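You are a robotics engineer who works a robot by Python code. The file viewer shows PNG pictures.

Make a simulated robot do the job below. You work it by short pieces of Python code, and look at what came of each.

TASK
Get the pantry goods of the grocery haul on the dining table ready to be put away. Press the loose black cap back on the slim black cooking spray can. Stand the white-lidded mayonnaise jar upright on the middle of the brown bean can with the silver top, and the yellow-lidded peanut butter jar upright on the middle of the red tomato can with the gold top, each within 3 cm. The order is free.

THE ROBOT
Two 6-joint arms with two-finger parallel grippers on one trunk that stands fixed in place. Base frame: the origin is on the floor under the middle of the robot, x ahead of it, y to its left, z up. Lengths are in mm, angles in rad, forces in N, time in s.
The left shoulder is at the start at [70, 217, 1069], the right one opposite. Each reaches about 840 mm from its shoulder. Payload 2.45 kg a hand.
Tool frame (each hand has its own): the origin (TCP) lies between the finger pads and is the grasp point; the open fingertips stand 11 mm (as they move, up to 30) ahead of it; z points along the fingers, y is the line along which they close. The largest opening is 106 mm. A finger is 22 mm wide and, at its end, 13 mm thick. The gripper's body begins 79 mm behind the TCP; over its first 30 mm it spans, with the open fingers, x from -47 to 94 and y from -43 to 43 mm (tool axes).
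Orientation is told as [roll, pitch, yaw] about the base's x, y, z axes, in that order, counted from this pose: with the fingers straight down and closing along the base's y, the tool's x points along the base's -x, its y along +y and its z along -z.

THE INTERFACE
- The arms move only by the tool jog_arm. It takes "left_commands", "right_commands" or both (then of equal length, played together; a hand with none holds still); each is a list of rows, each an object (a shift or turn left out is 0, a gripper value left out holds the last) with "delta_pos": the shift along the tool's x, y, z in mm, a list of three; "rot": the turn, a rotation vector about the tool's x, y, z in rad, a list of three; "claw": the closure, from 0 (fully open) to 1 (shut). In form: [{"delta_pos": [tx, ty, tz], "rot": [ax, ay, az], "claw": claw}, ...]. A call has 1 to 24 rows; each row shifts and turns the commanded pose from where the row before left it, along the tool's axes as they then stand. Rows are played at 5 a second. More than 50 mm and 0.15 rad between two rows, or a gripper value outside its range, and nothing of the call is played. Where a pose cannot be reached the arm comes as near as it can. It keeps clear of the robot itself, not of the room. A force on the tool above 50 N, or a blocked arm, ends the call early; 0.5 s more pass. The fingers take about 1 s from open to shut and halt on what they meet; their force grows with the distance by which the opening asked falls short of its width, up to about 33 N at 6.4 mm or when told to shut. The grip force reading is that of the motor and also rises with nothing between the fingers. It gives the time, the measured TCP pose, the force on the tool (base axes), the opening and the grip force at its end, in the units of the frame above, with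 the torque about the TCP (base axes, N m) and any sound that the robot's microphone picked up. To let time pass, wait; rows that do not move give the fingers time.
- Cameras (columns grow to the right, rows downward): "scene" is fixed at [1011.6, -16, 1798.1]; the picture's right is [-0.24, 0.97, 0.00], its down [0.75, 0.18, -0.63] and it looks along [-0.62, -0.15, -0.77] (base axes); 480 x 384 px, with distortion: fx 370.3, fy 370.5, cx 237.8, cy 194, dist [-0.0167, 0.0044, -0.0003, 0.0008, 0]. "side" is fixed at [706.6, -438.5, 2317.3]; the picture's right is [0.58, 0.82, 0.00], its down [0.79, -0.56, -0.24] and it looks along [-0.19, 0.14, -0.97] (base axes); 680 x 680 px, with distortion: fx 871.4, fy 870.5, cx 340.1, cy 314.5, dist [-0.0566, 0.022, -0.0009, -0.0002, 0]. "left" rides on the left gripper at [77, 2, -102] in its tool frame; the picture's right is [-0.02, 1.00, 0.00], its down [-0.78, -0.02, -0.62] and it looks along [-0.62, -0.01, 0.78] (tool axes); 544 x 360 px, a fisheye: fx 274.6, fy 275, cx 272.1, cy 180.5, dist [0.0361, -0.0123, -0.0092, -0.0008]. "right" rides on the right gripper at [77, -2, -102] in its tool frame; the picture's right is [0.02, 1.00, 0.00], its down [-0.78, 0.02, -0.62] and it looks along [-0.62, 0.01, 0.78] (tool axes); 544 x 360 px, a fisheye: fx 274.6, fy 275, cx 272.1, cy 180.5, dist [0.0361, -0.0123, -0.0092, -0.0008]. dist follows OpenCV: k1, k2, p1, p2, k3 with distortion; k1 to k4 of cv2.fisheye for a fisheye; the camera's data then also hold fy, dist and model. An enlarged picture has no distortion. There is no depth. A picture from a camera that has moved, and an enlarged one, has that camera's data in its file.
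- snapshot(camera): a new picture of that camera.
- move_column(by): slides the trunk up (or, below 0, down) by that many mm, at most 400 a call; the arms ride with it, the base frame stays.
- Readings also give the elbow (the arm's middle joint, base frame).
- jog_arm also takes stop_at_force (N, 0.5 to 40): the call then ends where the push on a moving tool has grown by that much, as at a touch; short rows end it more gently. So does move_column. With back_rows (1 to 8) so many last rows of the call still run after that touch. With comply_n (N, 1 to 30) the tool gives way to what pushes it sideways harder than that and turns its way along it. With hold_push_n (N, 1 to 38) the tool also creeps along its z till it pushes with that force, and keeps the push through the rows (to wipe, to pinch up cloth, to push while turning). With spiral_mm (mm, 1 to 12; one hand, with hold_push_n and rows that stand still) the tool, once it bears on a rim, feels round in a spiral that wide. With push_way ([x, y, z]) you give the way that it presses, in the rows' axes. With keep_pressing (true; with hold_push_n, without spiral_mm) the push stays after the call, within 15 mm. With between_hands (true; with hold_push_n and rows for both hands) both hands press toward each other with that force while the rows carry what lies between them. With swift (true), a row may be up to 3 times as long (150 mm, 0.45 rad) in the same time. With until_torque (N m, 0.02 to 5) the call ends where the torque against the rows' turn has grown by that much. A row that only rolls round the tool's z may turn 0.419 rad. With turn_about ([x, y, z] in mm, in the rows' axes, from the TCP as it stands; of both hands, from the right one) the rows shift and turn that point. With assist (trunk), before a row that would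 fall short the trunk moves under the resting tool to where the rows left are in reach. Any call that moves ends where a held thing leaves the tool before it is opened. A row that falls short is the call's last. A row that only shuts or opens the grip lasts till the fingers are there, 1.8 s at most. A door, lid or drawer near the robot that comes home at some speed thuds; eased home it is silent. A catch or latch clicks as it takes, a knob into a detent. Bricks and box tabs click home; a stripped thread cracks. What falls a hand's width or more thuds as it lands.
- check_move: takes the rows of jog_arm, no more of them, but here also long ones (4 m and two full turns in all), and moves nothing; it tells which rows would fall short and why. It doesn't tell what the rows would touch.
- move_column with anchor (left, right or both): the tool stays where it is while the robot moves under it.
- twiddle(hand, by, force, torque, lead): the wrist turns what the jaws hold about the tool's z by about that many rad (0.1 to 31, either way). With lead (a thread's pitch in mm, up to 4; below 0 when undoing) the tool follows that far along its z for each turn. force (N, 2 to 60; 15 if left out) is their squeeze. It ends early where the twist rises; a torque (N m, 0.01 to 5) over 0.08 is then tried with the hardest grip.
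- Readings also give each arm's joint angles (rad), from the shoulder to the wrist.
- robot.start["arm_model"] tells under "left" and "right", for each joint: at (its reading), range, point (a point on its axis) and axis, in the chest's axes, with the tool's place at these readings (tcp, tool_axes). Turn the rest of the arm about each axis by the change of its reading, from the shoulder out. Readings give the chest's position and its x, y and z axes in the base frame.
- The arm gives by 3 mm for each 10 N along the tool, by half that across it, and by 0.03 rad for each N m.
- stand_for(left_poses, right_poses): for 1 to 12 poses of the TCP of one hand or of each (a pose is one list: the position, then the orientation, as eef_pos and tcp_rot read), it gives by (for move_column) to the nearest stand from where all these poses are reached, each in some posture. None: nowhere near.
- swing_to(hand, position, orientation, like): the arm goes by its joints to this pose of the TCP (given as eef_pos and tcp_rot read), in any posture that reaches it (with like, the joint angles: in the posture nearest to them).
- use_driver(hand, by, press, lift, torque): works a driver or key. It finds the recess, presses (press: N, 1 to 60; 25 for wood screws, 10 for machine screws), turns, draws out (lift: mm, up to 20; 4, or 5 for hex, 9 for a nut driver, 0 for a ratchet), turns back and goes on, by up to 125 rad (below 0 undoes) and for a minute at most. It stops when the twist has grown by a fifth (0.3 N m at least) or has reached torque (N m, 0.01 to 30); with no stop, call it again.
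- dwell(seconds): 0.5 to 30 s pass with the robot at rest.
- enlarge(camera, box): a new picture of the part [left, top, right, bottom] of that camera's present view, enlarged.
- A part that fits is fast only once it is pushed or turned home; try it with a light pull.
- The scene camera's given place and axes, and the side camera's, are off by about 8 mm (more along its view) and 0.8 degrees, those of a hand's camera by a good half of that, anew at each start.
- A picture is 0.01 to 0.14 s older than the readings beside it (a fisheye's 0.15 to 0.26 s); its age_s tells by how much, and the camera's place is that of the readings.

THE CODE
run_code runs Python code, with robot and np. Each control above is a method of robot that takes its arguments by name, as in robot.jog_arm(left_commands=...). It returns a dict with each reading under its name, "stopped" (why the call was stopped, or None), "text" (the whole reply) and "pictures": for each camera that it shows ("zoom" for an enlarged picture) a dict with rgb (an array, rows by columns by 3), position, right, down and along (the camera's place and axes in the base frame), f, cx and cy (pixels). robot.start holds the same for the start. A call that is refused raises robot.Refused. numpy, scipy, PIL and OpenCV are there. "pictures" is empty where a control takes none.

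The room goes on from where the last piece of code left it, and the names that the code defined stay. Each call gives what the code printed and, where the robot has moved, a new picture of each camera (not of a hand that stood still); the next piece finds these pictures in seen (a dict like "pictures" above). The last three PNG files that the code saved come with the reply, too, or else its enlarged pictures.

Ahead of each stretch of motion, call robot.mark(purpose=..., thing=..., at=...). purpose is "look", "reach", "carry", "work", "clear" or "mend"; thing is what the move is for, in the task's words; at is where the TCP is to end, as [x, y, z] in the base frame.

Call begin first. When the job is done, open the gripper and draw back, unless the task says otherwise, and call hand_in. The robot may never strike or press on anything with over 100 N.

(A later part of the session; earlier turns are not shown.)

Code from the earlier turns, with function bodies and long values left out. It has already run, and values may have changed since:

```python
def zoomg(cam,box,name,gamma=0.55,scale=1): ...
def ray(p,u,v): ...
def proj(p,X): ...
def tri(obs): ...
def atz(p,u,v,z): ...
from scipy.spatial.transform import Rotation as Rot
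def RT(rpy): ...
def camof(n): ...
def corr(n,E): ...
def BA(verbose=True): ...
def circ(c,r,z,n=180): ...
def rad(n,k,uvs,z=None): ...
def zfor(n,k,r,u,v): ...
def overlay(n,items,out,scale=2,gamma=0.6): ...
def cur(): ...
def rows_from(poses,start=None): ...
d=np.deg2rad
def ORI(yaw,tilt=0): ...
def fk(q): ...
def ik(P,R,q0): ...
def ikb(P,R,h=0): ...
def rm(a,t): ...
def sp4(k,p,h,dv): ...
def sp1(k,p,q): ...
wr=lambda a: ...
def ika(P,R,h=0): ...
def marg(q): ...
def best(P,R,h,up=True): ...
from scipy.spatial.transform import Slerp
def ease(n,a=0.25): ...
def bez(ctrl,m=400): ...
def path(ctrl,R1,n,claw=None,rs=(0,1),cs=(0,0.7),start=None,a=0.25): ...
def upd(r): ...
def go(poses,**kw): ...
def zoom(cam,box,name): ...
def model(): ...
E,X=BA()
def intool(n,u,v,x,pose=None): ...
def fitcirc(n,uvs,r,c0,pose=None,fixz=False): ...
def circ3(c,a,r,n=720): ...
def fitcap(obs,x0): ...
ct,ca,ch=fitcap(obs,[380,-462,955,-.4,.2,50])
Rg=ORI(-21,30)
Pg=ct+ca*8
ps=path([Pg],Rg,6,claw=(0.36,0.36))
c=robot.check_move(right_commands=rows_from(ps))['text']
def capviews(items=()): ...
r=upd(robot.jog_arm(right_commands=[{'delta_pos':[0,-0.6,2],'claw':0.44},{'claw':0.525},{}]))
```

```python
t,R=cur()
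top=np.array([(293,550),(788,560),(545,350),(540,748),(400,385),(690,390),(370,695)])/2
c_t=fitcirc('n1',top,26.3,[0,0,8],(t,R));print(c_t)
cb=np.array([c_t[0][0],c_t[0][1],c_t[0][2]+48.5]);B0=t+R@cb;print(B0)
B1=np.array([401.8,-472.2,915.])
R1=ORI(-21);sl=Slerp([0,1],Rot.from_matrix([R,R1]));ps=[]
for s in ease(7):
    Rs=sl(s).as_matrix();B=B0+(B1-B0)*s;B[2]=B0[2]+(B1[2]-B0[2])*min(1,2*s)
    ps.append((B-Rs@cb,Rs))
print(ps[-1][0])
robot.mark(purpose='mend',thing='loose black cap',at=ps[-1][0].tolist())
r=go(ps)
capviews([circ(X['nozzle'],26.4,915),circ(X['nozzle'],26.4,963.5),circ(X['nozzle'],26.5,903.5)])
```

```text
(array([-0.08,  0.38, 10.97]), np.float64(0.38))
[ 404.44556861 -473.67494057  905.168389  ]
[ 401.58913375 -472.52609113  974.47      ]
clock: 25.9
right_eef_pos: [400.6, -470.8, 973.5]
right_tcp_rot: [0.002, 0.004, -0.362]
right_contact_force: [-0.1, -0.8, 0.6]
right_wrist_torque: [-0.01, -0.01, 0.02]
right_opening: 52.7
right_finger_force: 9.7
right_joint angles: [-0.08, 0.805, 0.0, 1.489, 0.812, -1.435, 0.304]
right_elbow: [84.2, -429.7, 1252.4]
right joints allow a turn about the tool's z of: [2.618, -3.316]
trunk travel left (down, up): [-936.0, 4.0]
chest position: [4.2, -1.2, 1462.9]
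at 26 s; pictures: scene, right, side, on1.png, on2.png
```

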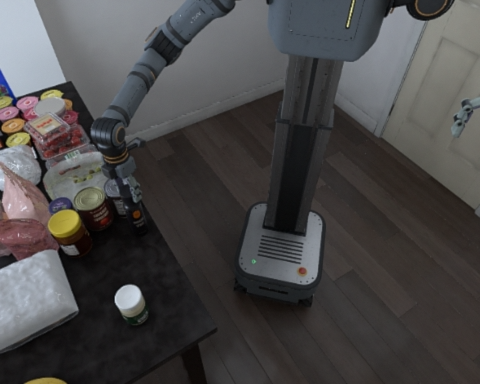

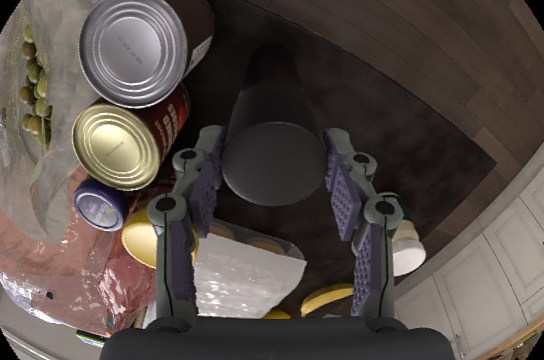

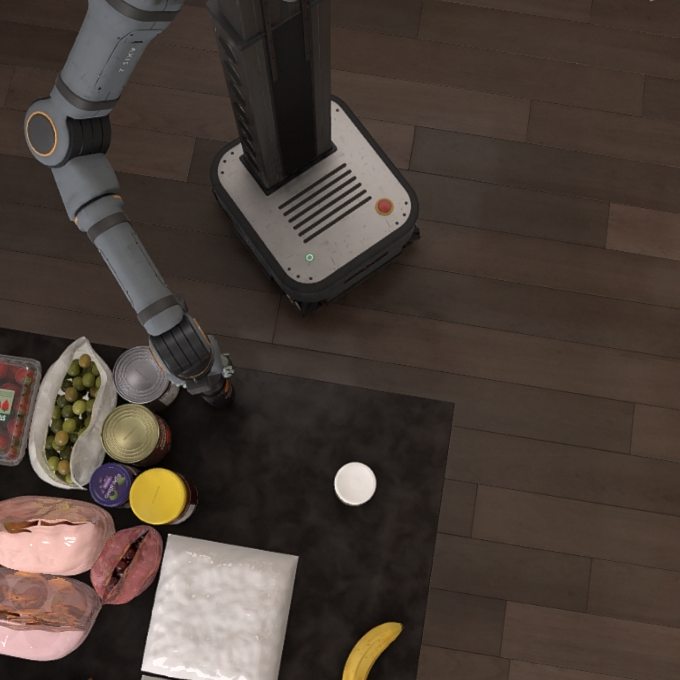

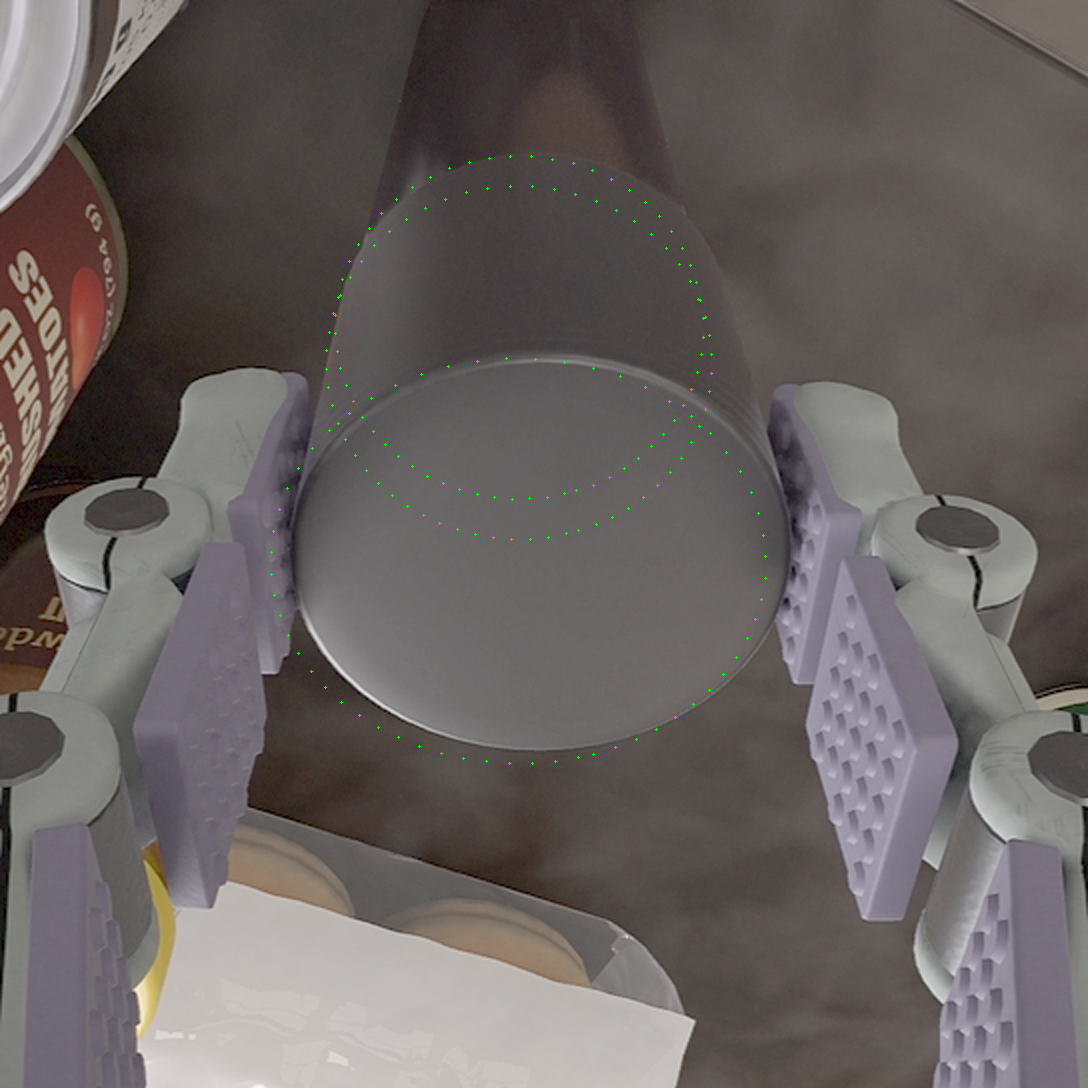

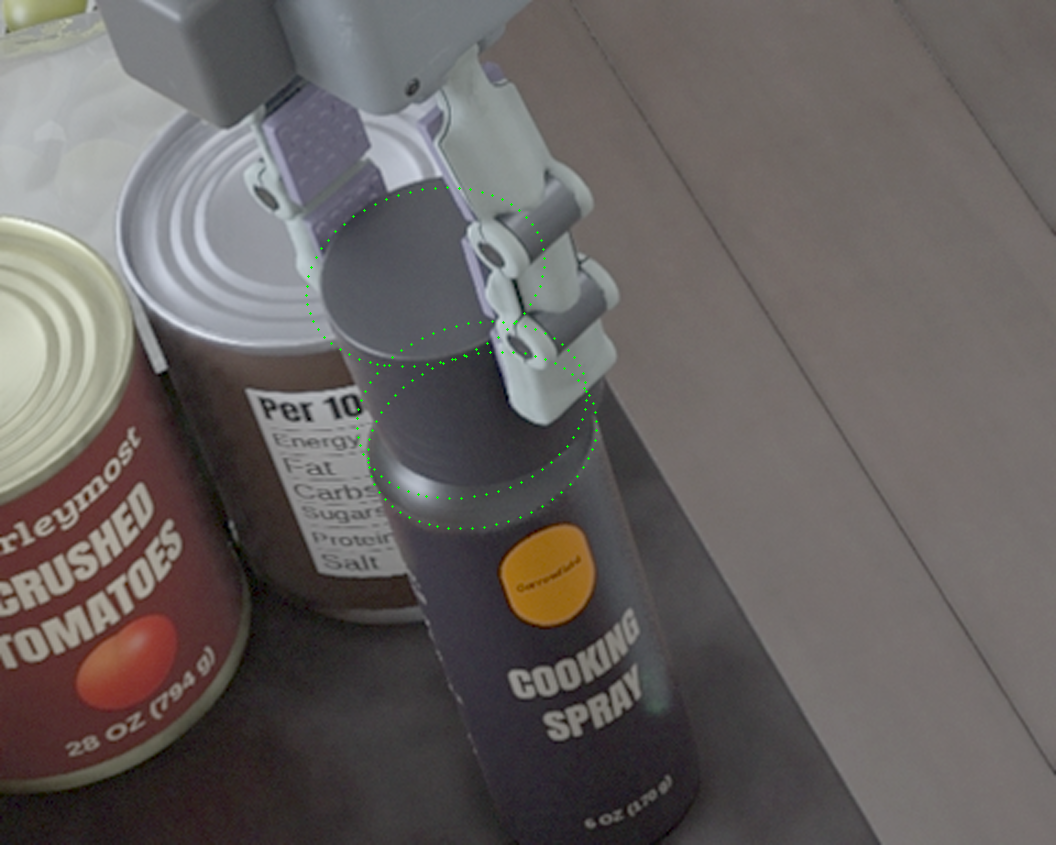

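```python
its=[circ(X['nozzle'],26.4,915),circ(X['nozzle'],26.4,963.5),circ(X['nozzle'],26.5,903.5)]
zoom('side',[175,345,245,415],'m3');overlay('m3',its,'om3',1.5,gamma=0.45)
zoom('scene',[112,182,152,222],'m2');overlay('m2',its,'om2',2.5,gamma=0.45)
zoom('right',[215,30,330,145],'m1');overlay('m1',its+[circ(X['nozzle'],26.5,762)],'om1',gamma=0.4)
```

```text
at 26 s; pictures: om3.png, om2.png, om1.png
```

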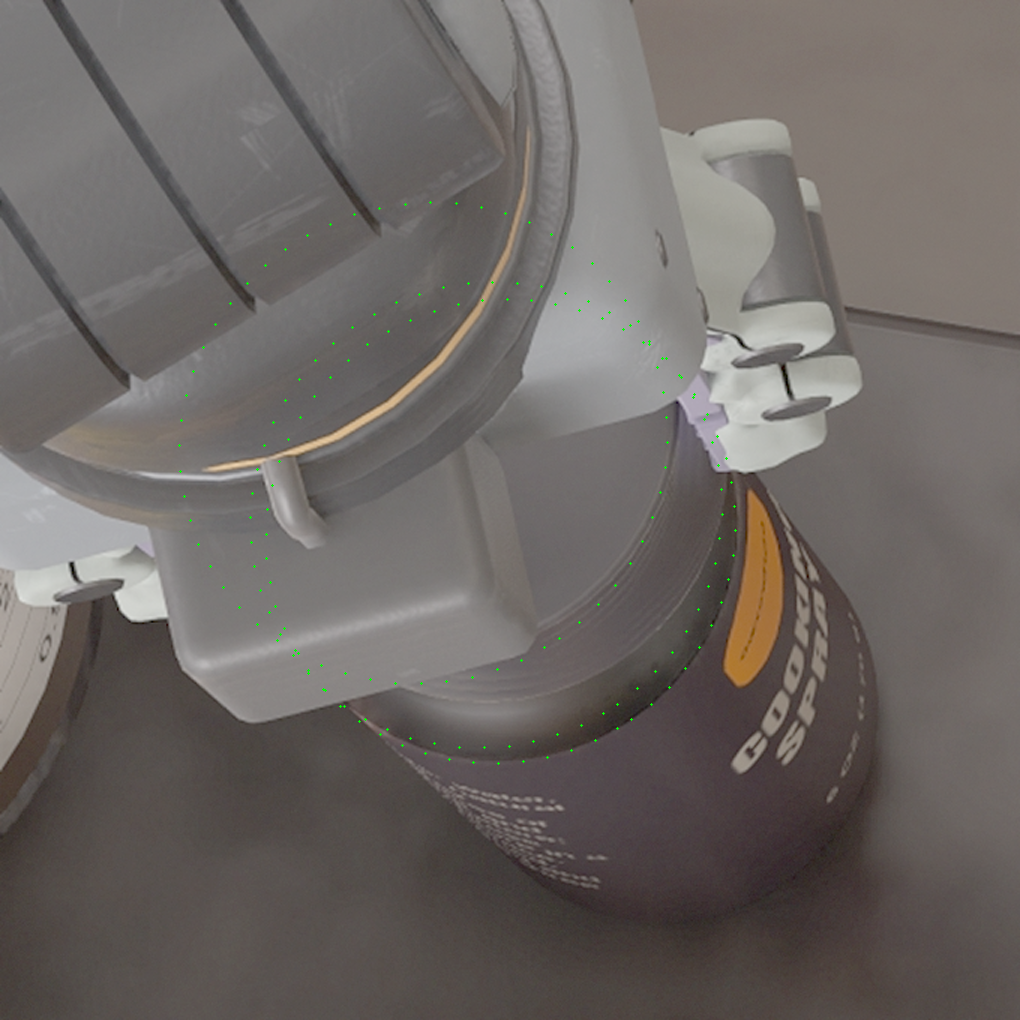

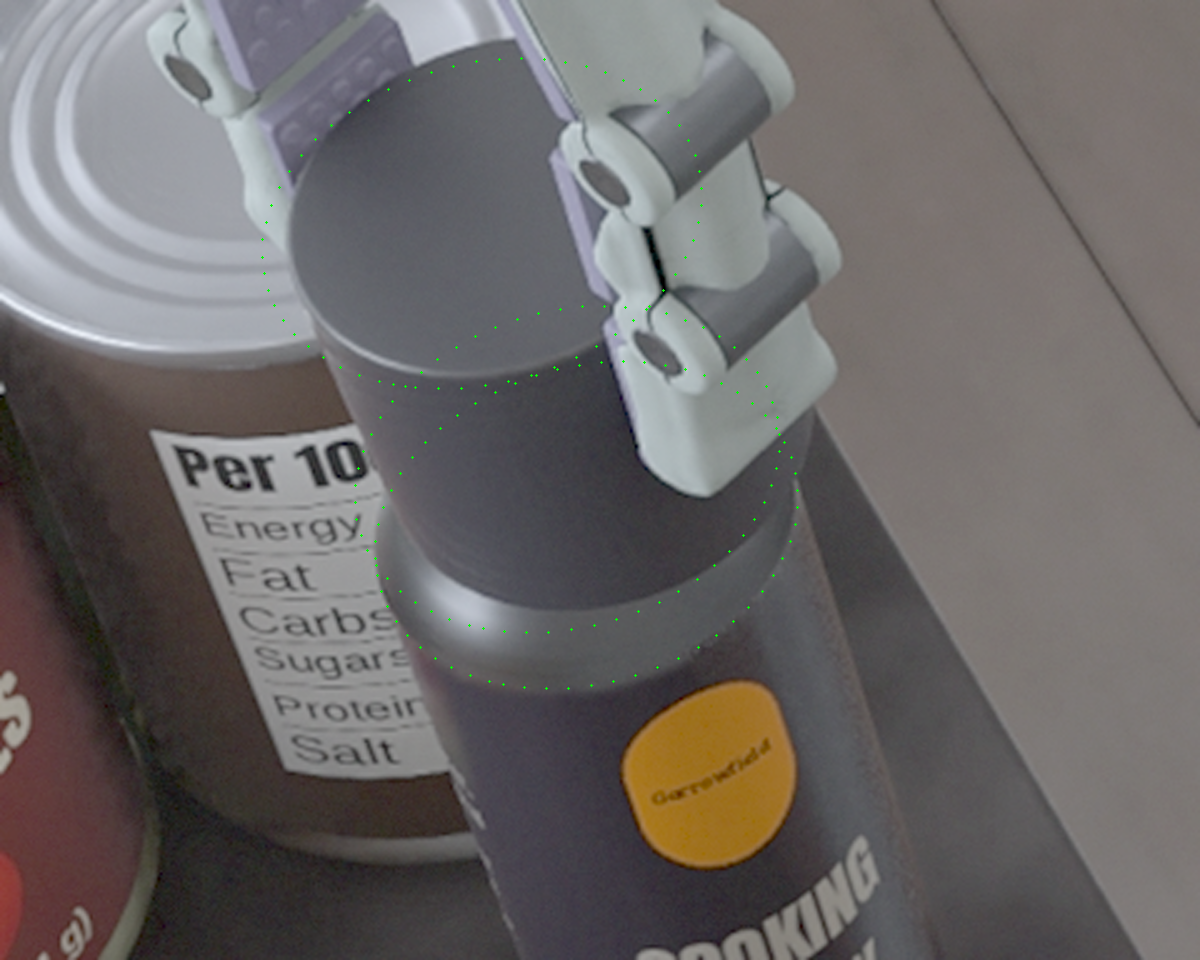

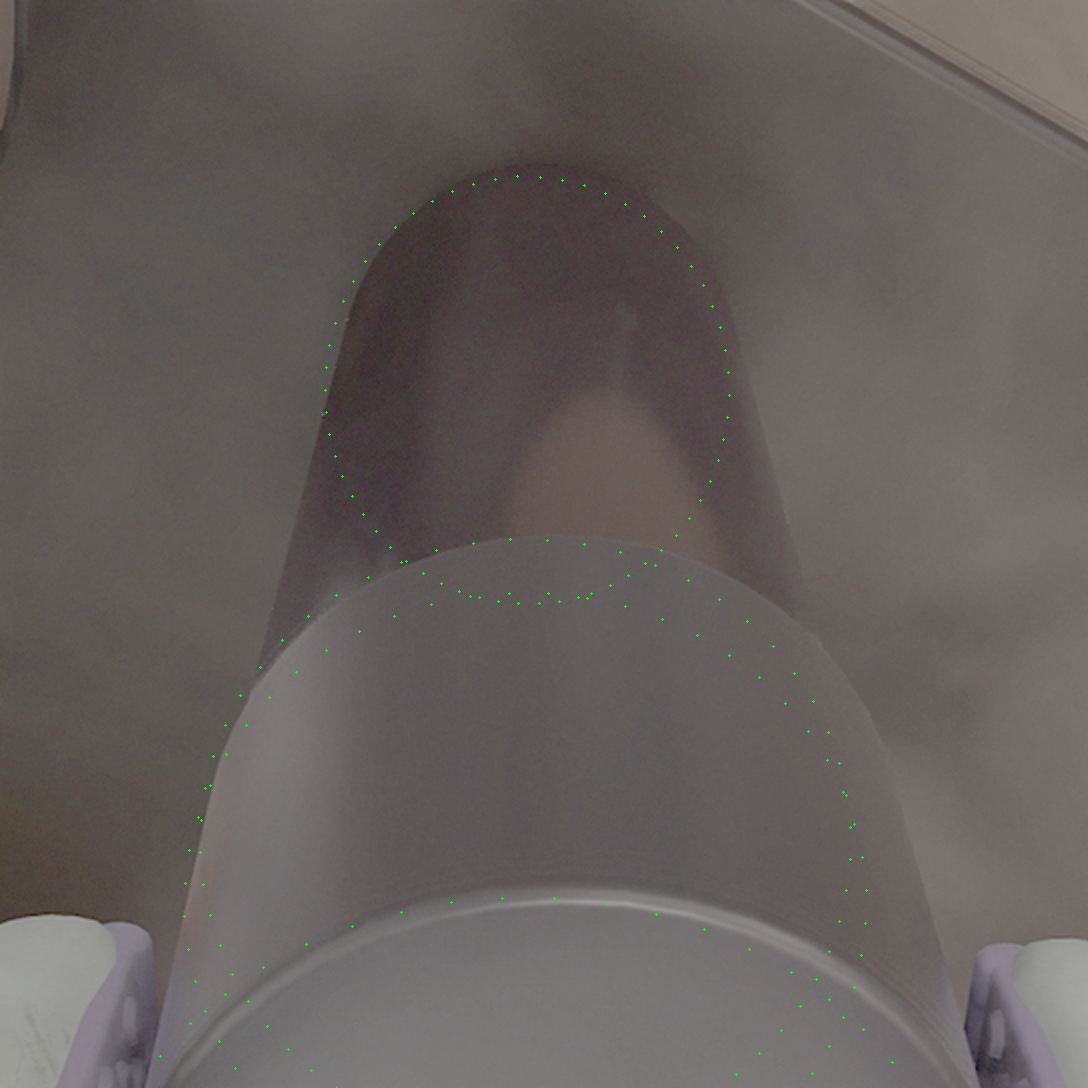

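```python
obs=[('m2',2.5,0,[(290,240),(510,42),(410,67),(345,118),(330,330),(450,376),(590,336)],0.5),
('m2',2.5,1,[(430,552),(490,594),(570,610),(660,592),(740,548),(810,440)],0.5),
('m3',1.5,0,[(678,410),(655,510),(610,578),(545,630)],0.5),
('m3',1.5,1,[(410,689),(490,700),(580,680),(660,622),(712,540),(728,478)],0.5)]
ct,ca,ch=fitcap(obs,[400,-470,963,0,0,49]);print(ct,ca,ch,ct-ca*ch)
obs=[('m2',2.5,0,[(375,550),(797,500),(570,690),(700,650),(440,660)],0.5),('m3',1.5,0,[(400,739),(490,761),(590,745),(690,670),(735,580),(746,500)],0.5)]
print(fitcap(obs,[401,-473,903,0,0,50]))
```

```text
[-0.6 -1.2 -1.8  0.5 -0.7 -0.8  0.1 -2.6 -1.2 -0.6  0.6  0.3  0.4 -0.8  0.4  0.5  0.7  1.   0.8  0.4  0.1 -0.7 -0.8 -0.5]
[ 399.73605354 -470.45493798  965.2897622 ] [ 0.0419415  -0.03172195  0.99861636] 48.2635961031173 [ 397.71180616 -468.92392263  917.09294568]
[ 0.  -0.1 -0.3 -0.3  0.3  0.1  0.2  0.   0.1 -0.3 -0.4  0.7]
(array([ 402.27568081, -472.03461886,  906.28475871]), array([0.09203507, 0.02857089, 0.99534579]), np.float64(50.0))
at 26 s; pictures: none, as the robot has not moved
```

```python
t,R=cur();R1=R@Rot.from_rotvec([0,-d(2),0]).as_matrix();print(R1[:,2])
P1=t+[2.2,-2.5,0]
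ps=[(P1-[0,0,z],R1) for z in (2,5,8,10,11.5,13,14,15,16,17,18,19,20)]
robot.mark(purpose='work',thing='black cap onto the cooking spray can',at=(P1-[0,0,14]).tolist())
r=go(ps,stop_at_force=6)
its=[circ(X['nozzle'],26.4,952),circ(X['nozzle'],26.5,903.5)]
def v3():
    zoom('side',[175,345,245,415],'m3');overlay('m3',its,'om3',1.5,gamma=0.45)
    zoom('scene',[112,182,152,222],'m2');overlay('m2',its,'om2',2.5,gamma=0.45)
    zoom('right',[170,60,380,270],'n1');overlay('n1',its,'on1',gamma=0.45)
v3()
```

```text
[ 0.02960681 -0.00907444 -0.99952043]
clock: 27.4
right_eef_pos: [403.0, -474.6, 967.6]
right_tcp_rot: [0.001, -0.035, -0.364]
right_contact_force: [-1.5, 0.8, 2.0]
right_wrist_torque: [0.05, 0.0, 0.03]
right_opening: 52.7
right_finger_force: 10.0
right_joint angles: [-0.094, 0.803, 0.0, 1.487, 0.801, -1.384, 0.305]
right_elbow: [79.1, -430.4, 1254.1]
right joints allow a turn about the tool's z of: [2.618, -3.316]
trunk travel left (down, up): [-937.0, 3.0]
chest position: [4.1, -1.4, 1462.8]
stopped in row 5 (right hand): the force on the tool changed by as much as was asked; the commanded pose now lies on the row's line, as far along as the tool got
at 27 s; pictures: scene, right, side, om3.png, om2.png, on1.png
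```

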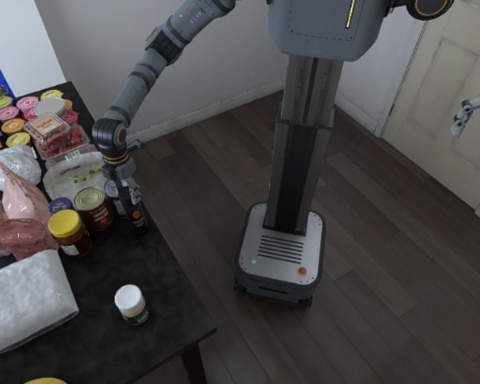

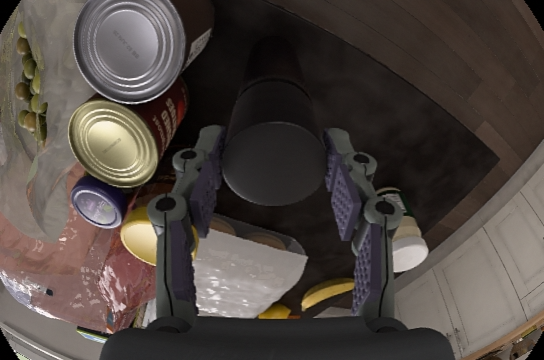

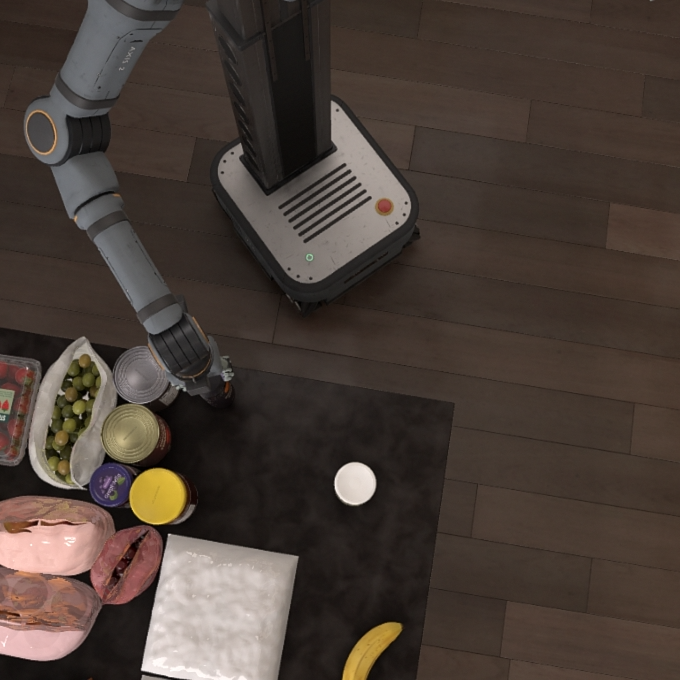

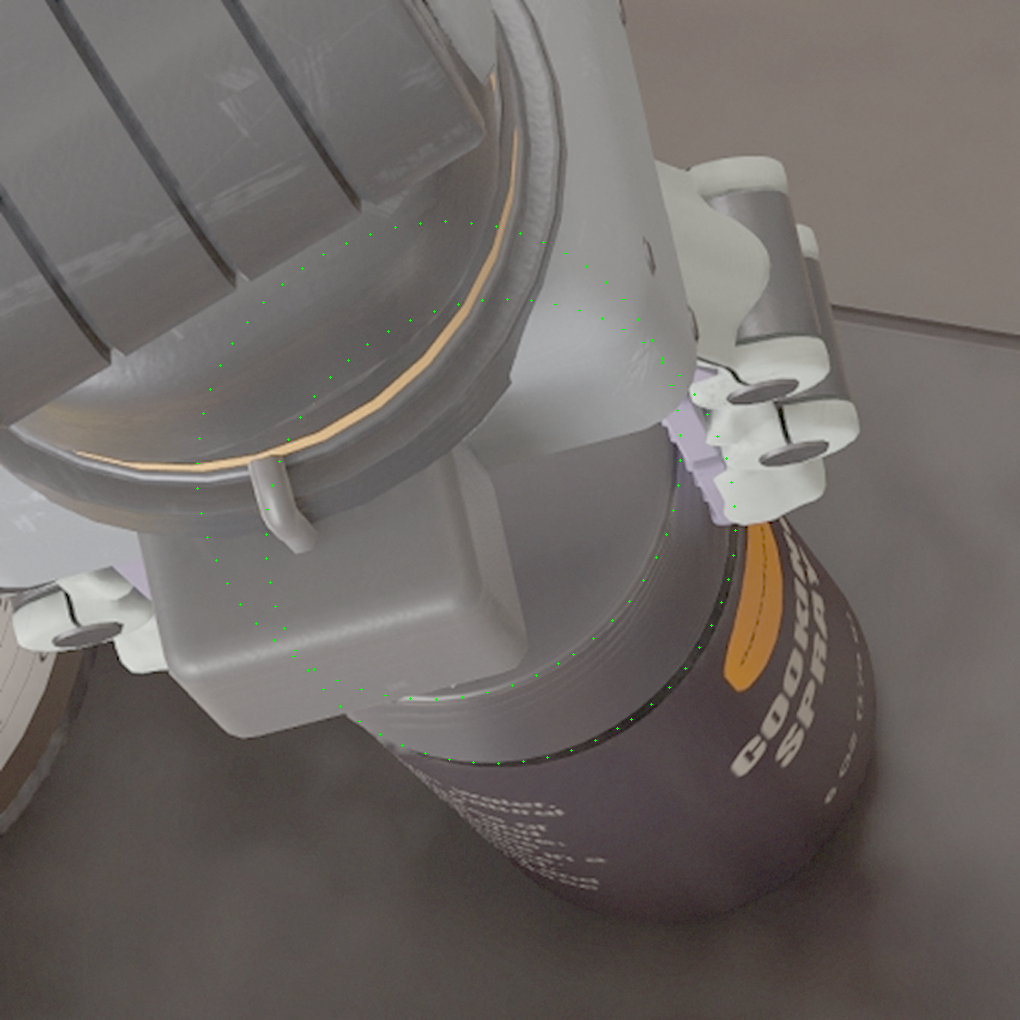

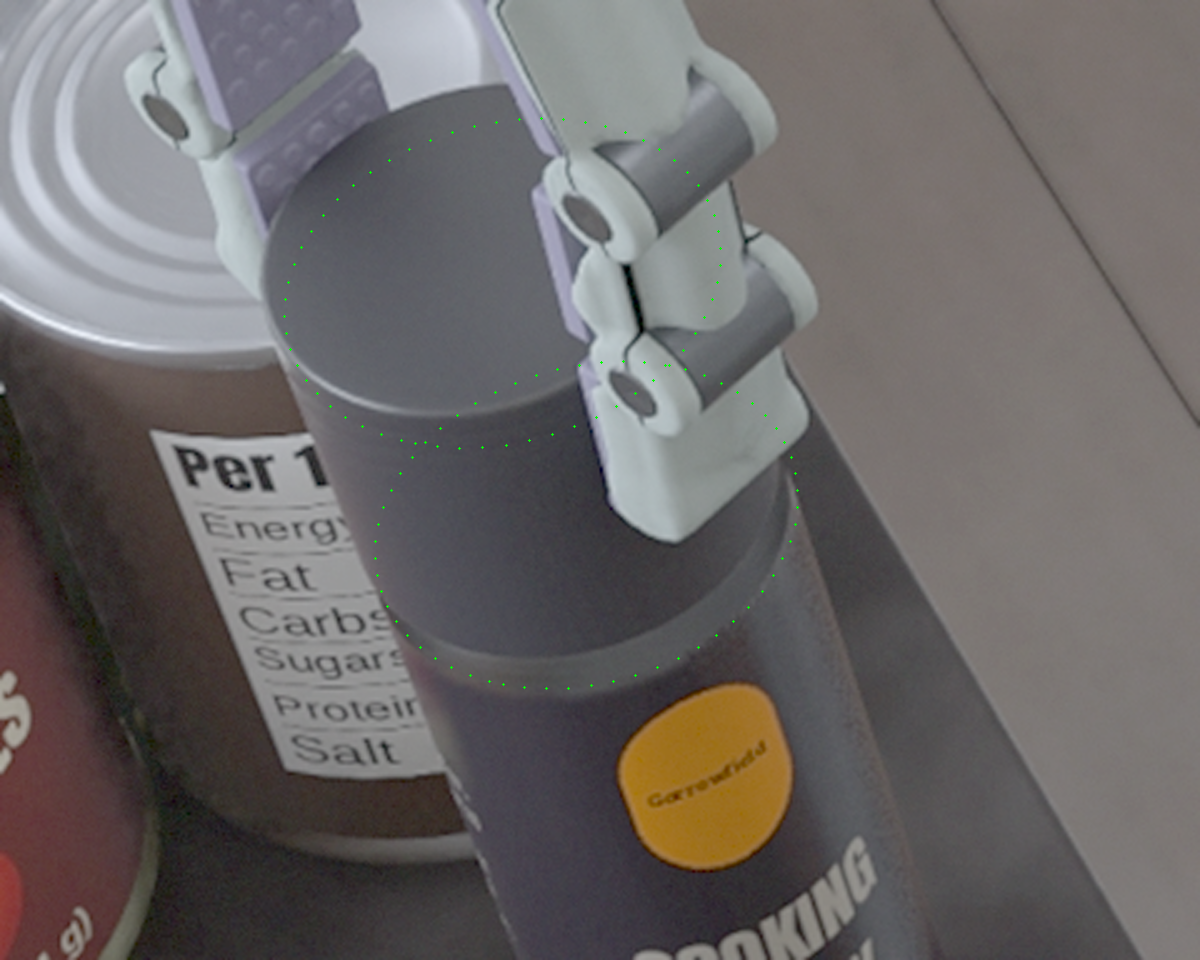

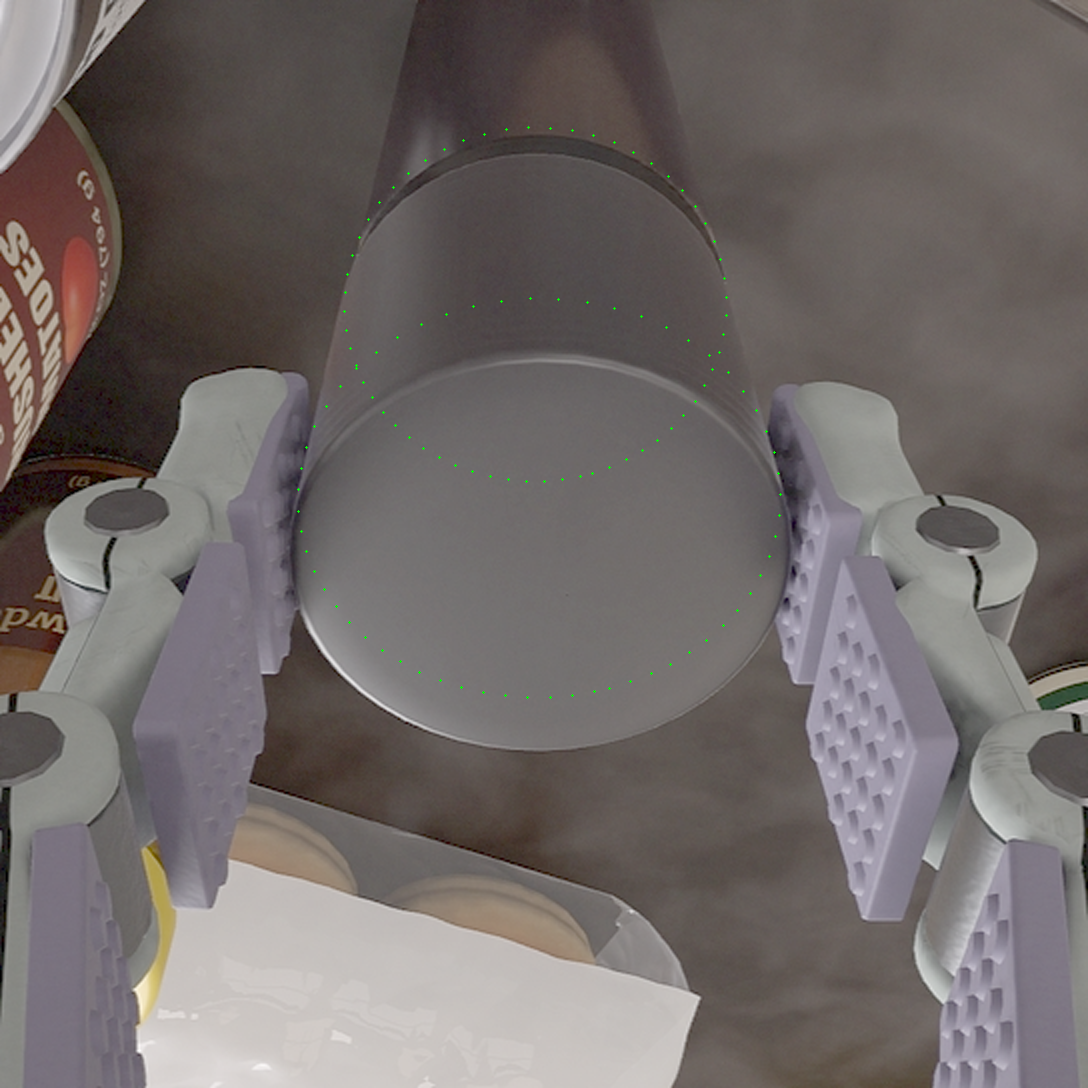

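```python
t,R=cur()
ps=[(t+[-0.4,0.4,-z],R) for z in np.arange(1.5,12.1,1.5)];ps+=[ps[-1]]*2
robot.mark(purpose='work',thing='black cap onto the cooking spray can',at=ps[-1][0].tolist())
r=go(ps,stop_at_force=28)
v3()
```

```text
clock: 29.6
right_eef_pos: [401.8, -473.4, 961.4]
right_tcp_rot: [-0.001, -0.037, -0.361]
right_contact_force: [-0.4, -0.3, 9.5]
right_mean force: [-0.19, 0.47, 9.47]
right_wrist_torque: [-0.02, -0.02, 0.02]
right_opening: 52.7
right_finger_force: 9.9
right_joint angles: [-0.089, 0.784, 0.0, 1.464, 0.782, -1.37, 0.29]
right_elbow: [81.3, -426.3, 1247.1]
right joints allow a turn about the tool's z of: [2.618, -3.142]
trunk travel left (down, up): [-937.0, 3.0]
chest position: [1.9, -0.2, 1463.7]
at 30 s; pictures: scene, right, side, om3.png, om2.png, on1.png
```

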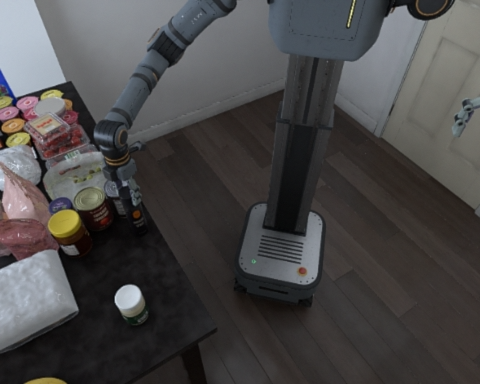

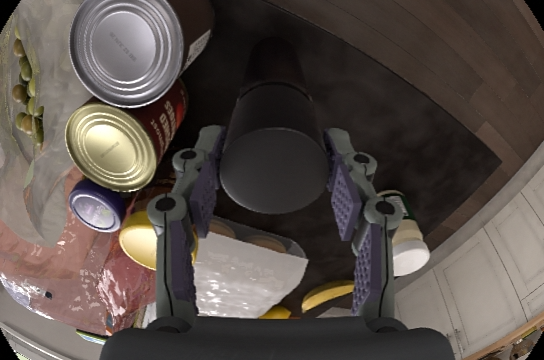

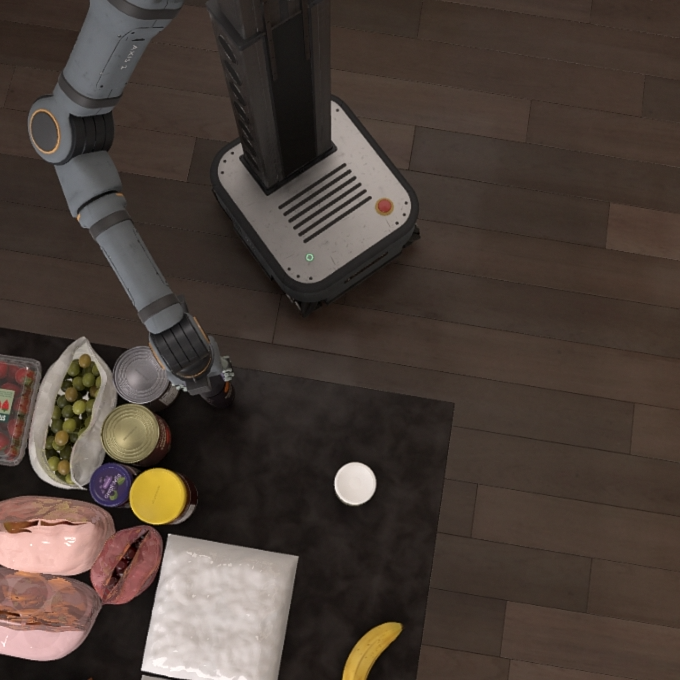

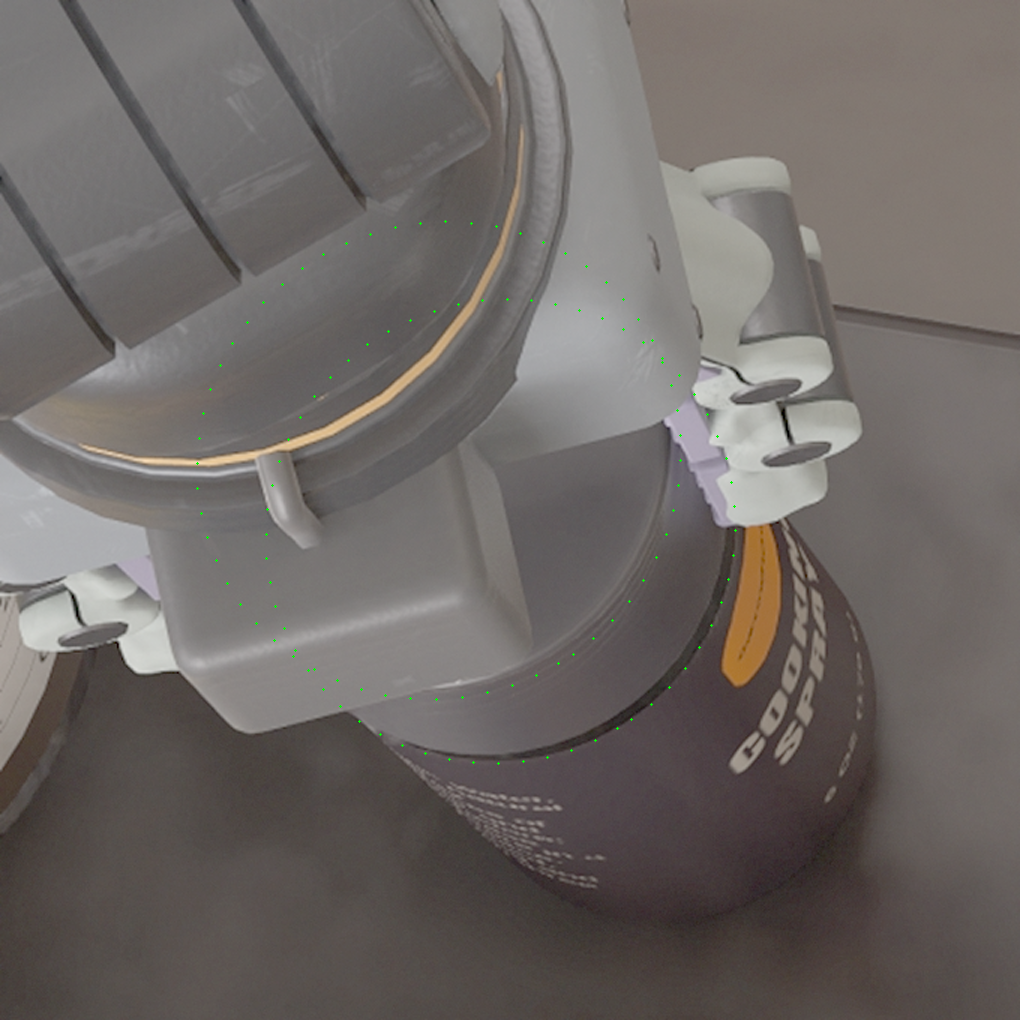

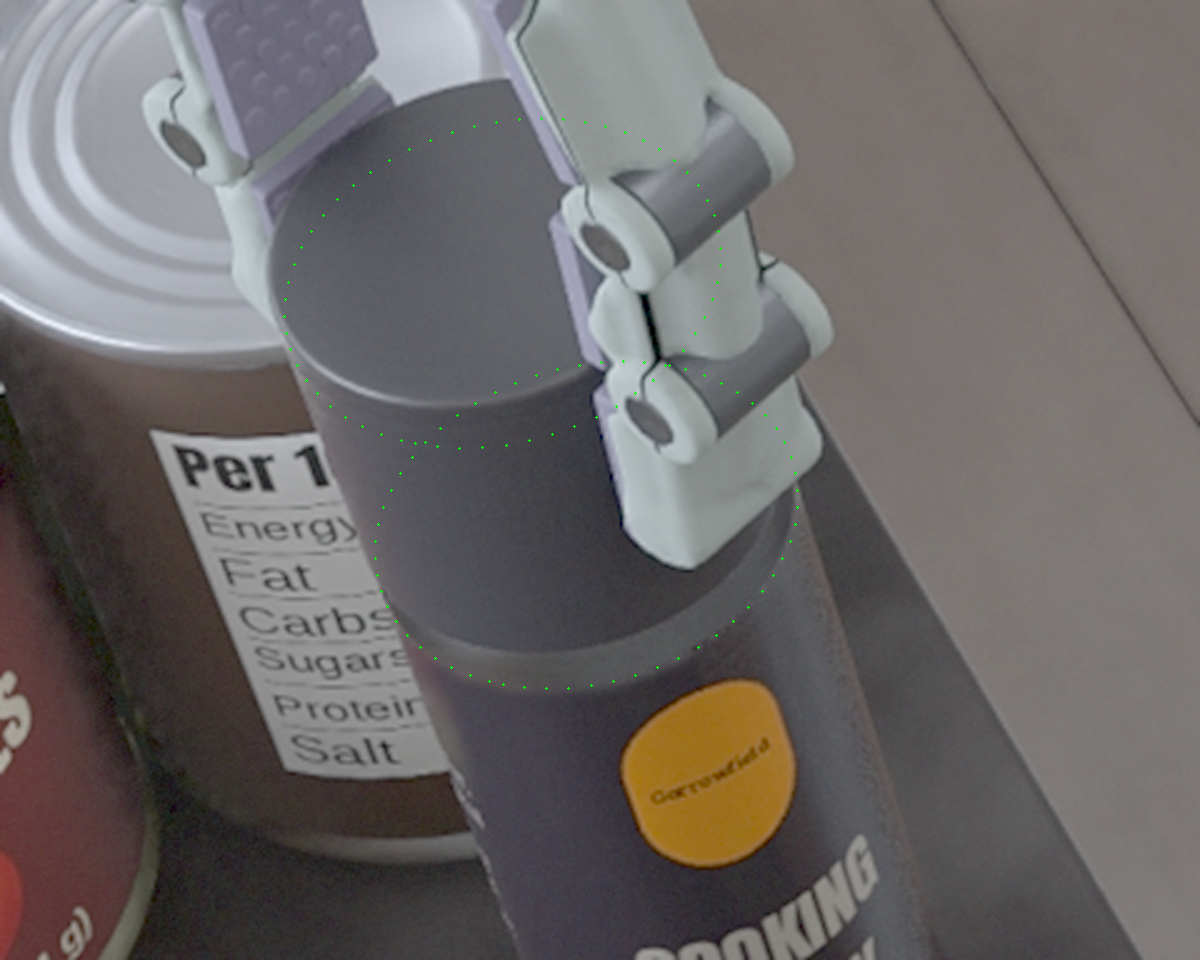

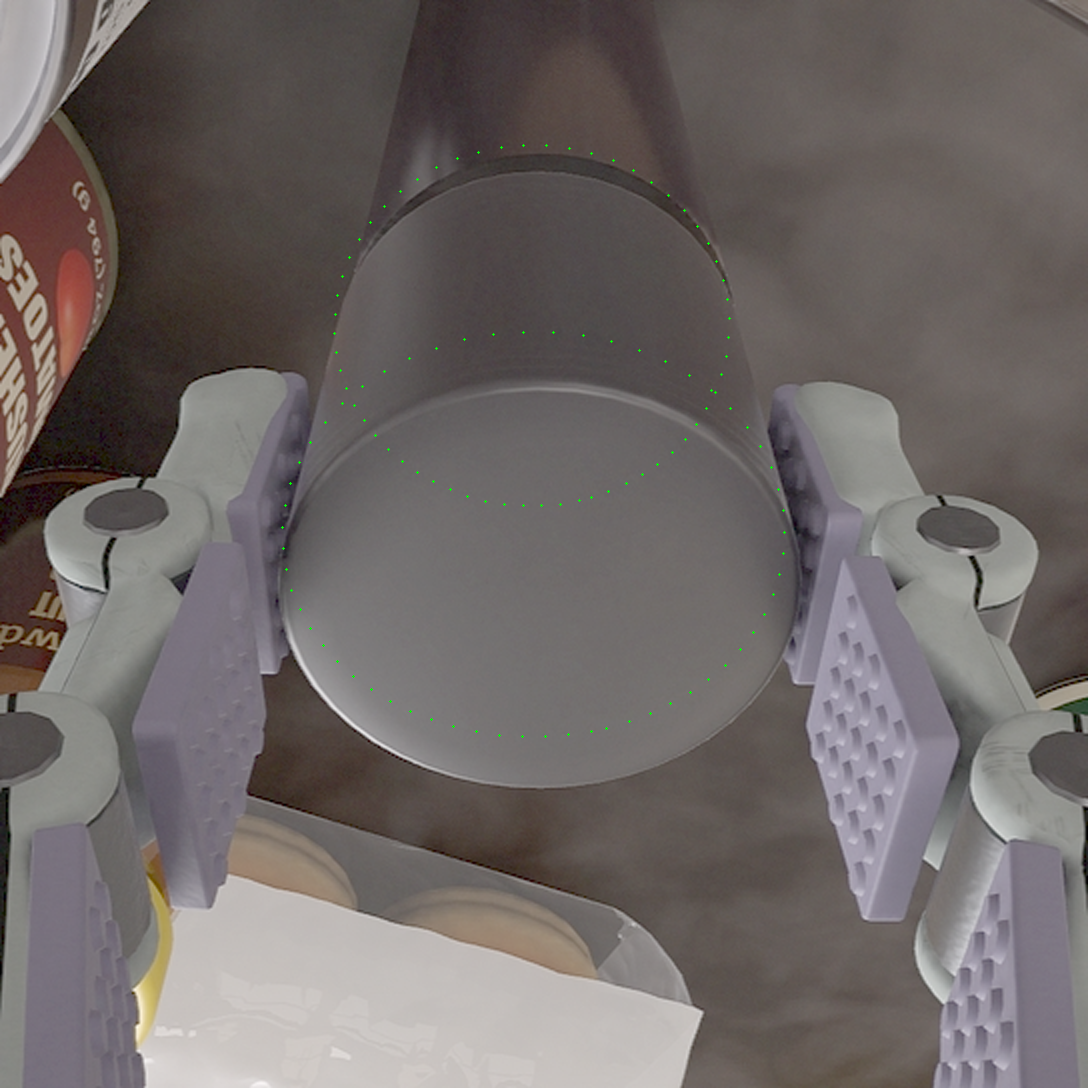

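```python
t,R=cur();R1=ORI(-21)
st=(t-[0,0,5.5],R)
ps=[(t+[0,0,-1],R,0.40),(t+[0,0,0],R,0.40),(t+[0,0,5],R,0.40),(t+[0,0,17],R1,0.40),(t+[0,0,30],R1,0.40),(t+[0,0,36],R1,0.40),(t+[0,0,37],R1,0.45),(t+[0,0,37],R1,1.0)]
robot.mark(purpose='reach',thing='top of the black cap',at=ps[-1][0].tolist())
r=upd(robot.jog_arm(right_commands=rows_from(ps,st)))
its=[circ(X['nozzle'],26.4,959),circ(X['nozzle'],26.5,903.5)]
v3()
```

```text
clock: 32.7
right_eef_pos: [400.4, -473.7, 997.3]
right_tcp_rot: [-0.002, 0.002, -0.374]
right_contact_force: [-0.5, -1.1, 0.6]
right_wrist_torque: [-0.01, 0.0, 0.01]
right_opening: 0.1
right_finger_force: 27.1
right_joint angles: [-0.094, 0.869, 0.0, 1.545, 0.869, -1.463, 0.354]
right_elbow: [83.5, -443.9, 1272.2]
right joints allow a turn about the tool's z of: [2.618, -3.316]
trunk travel left (down, up): [-937.0, 3.0]
chest position: [3.8, -0.5, 1463.1]
heard: snap
at 33 s; pictures: scene, right, side, om3.png, om2.png, on1.png
```

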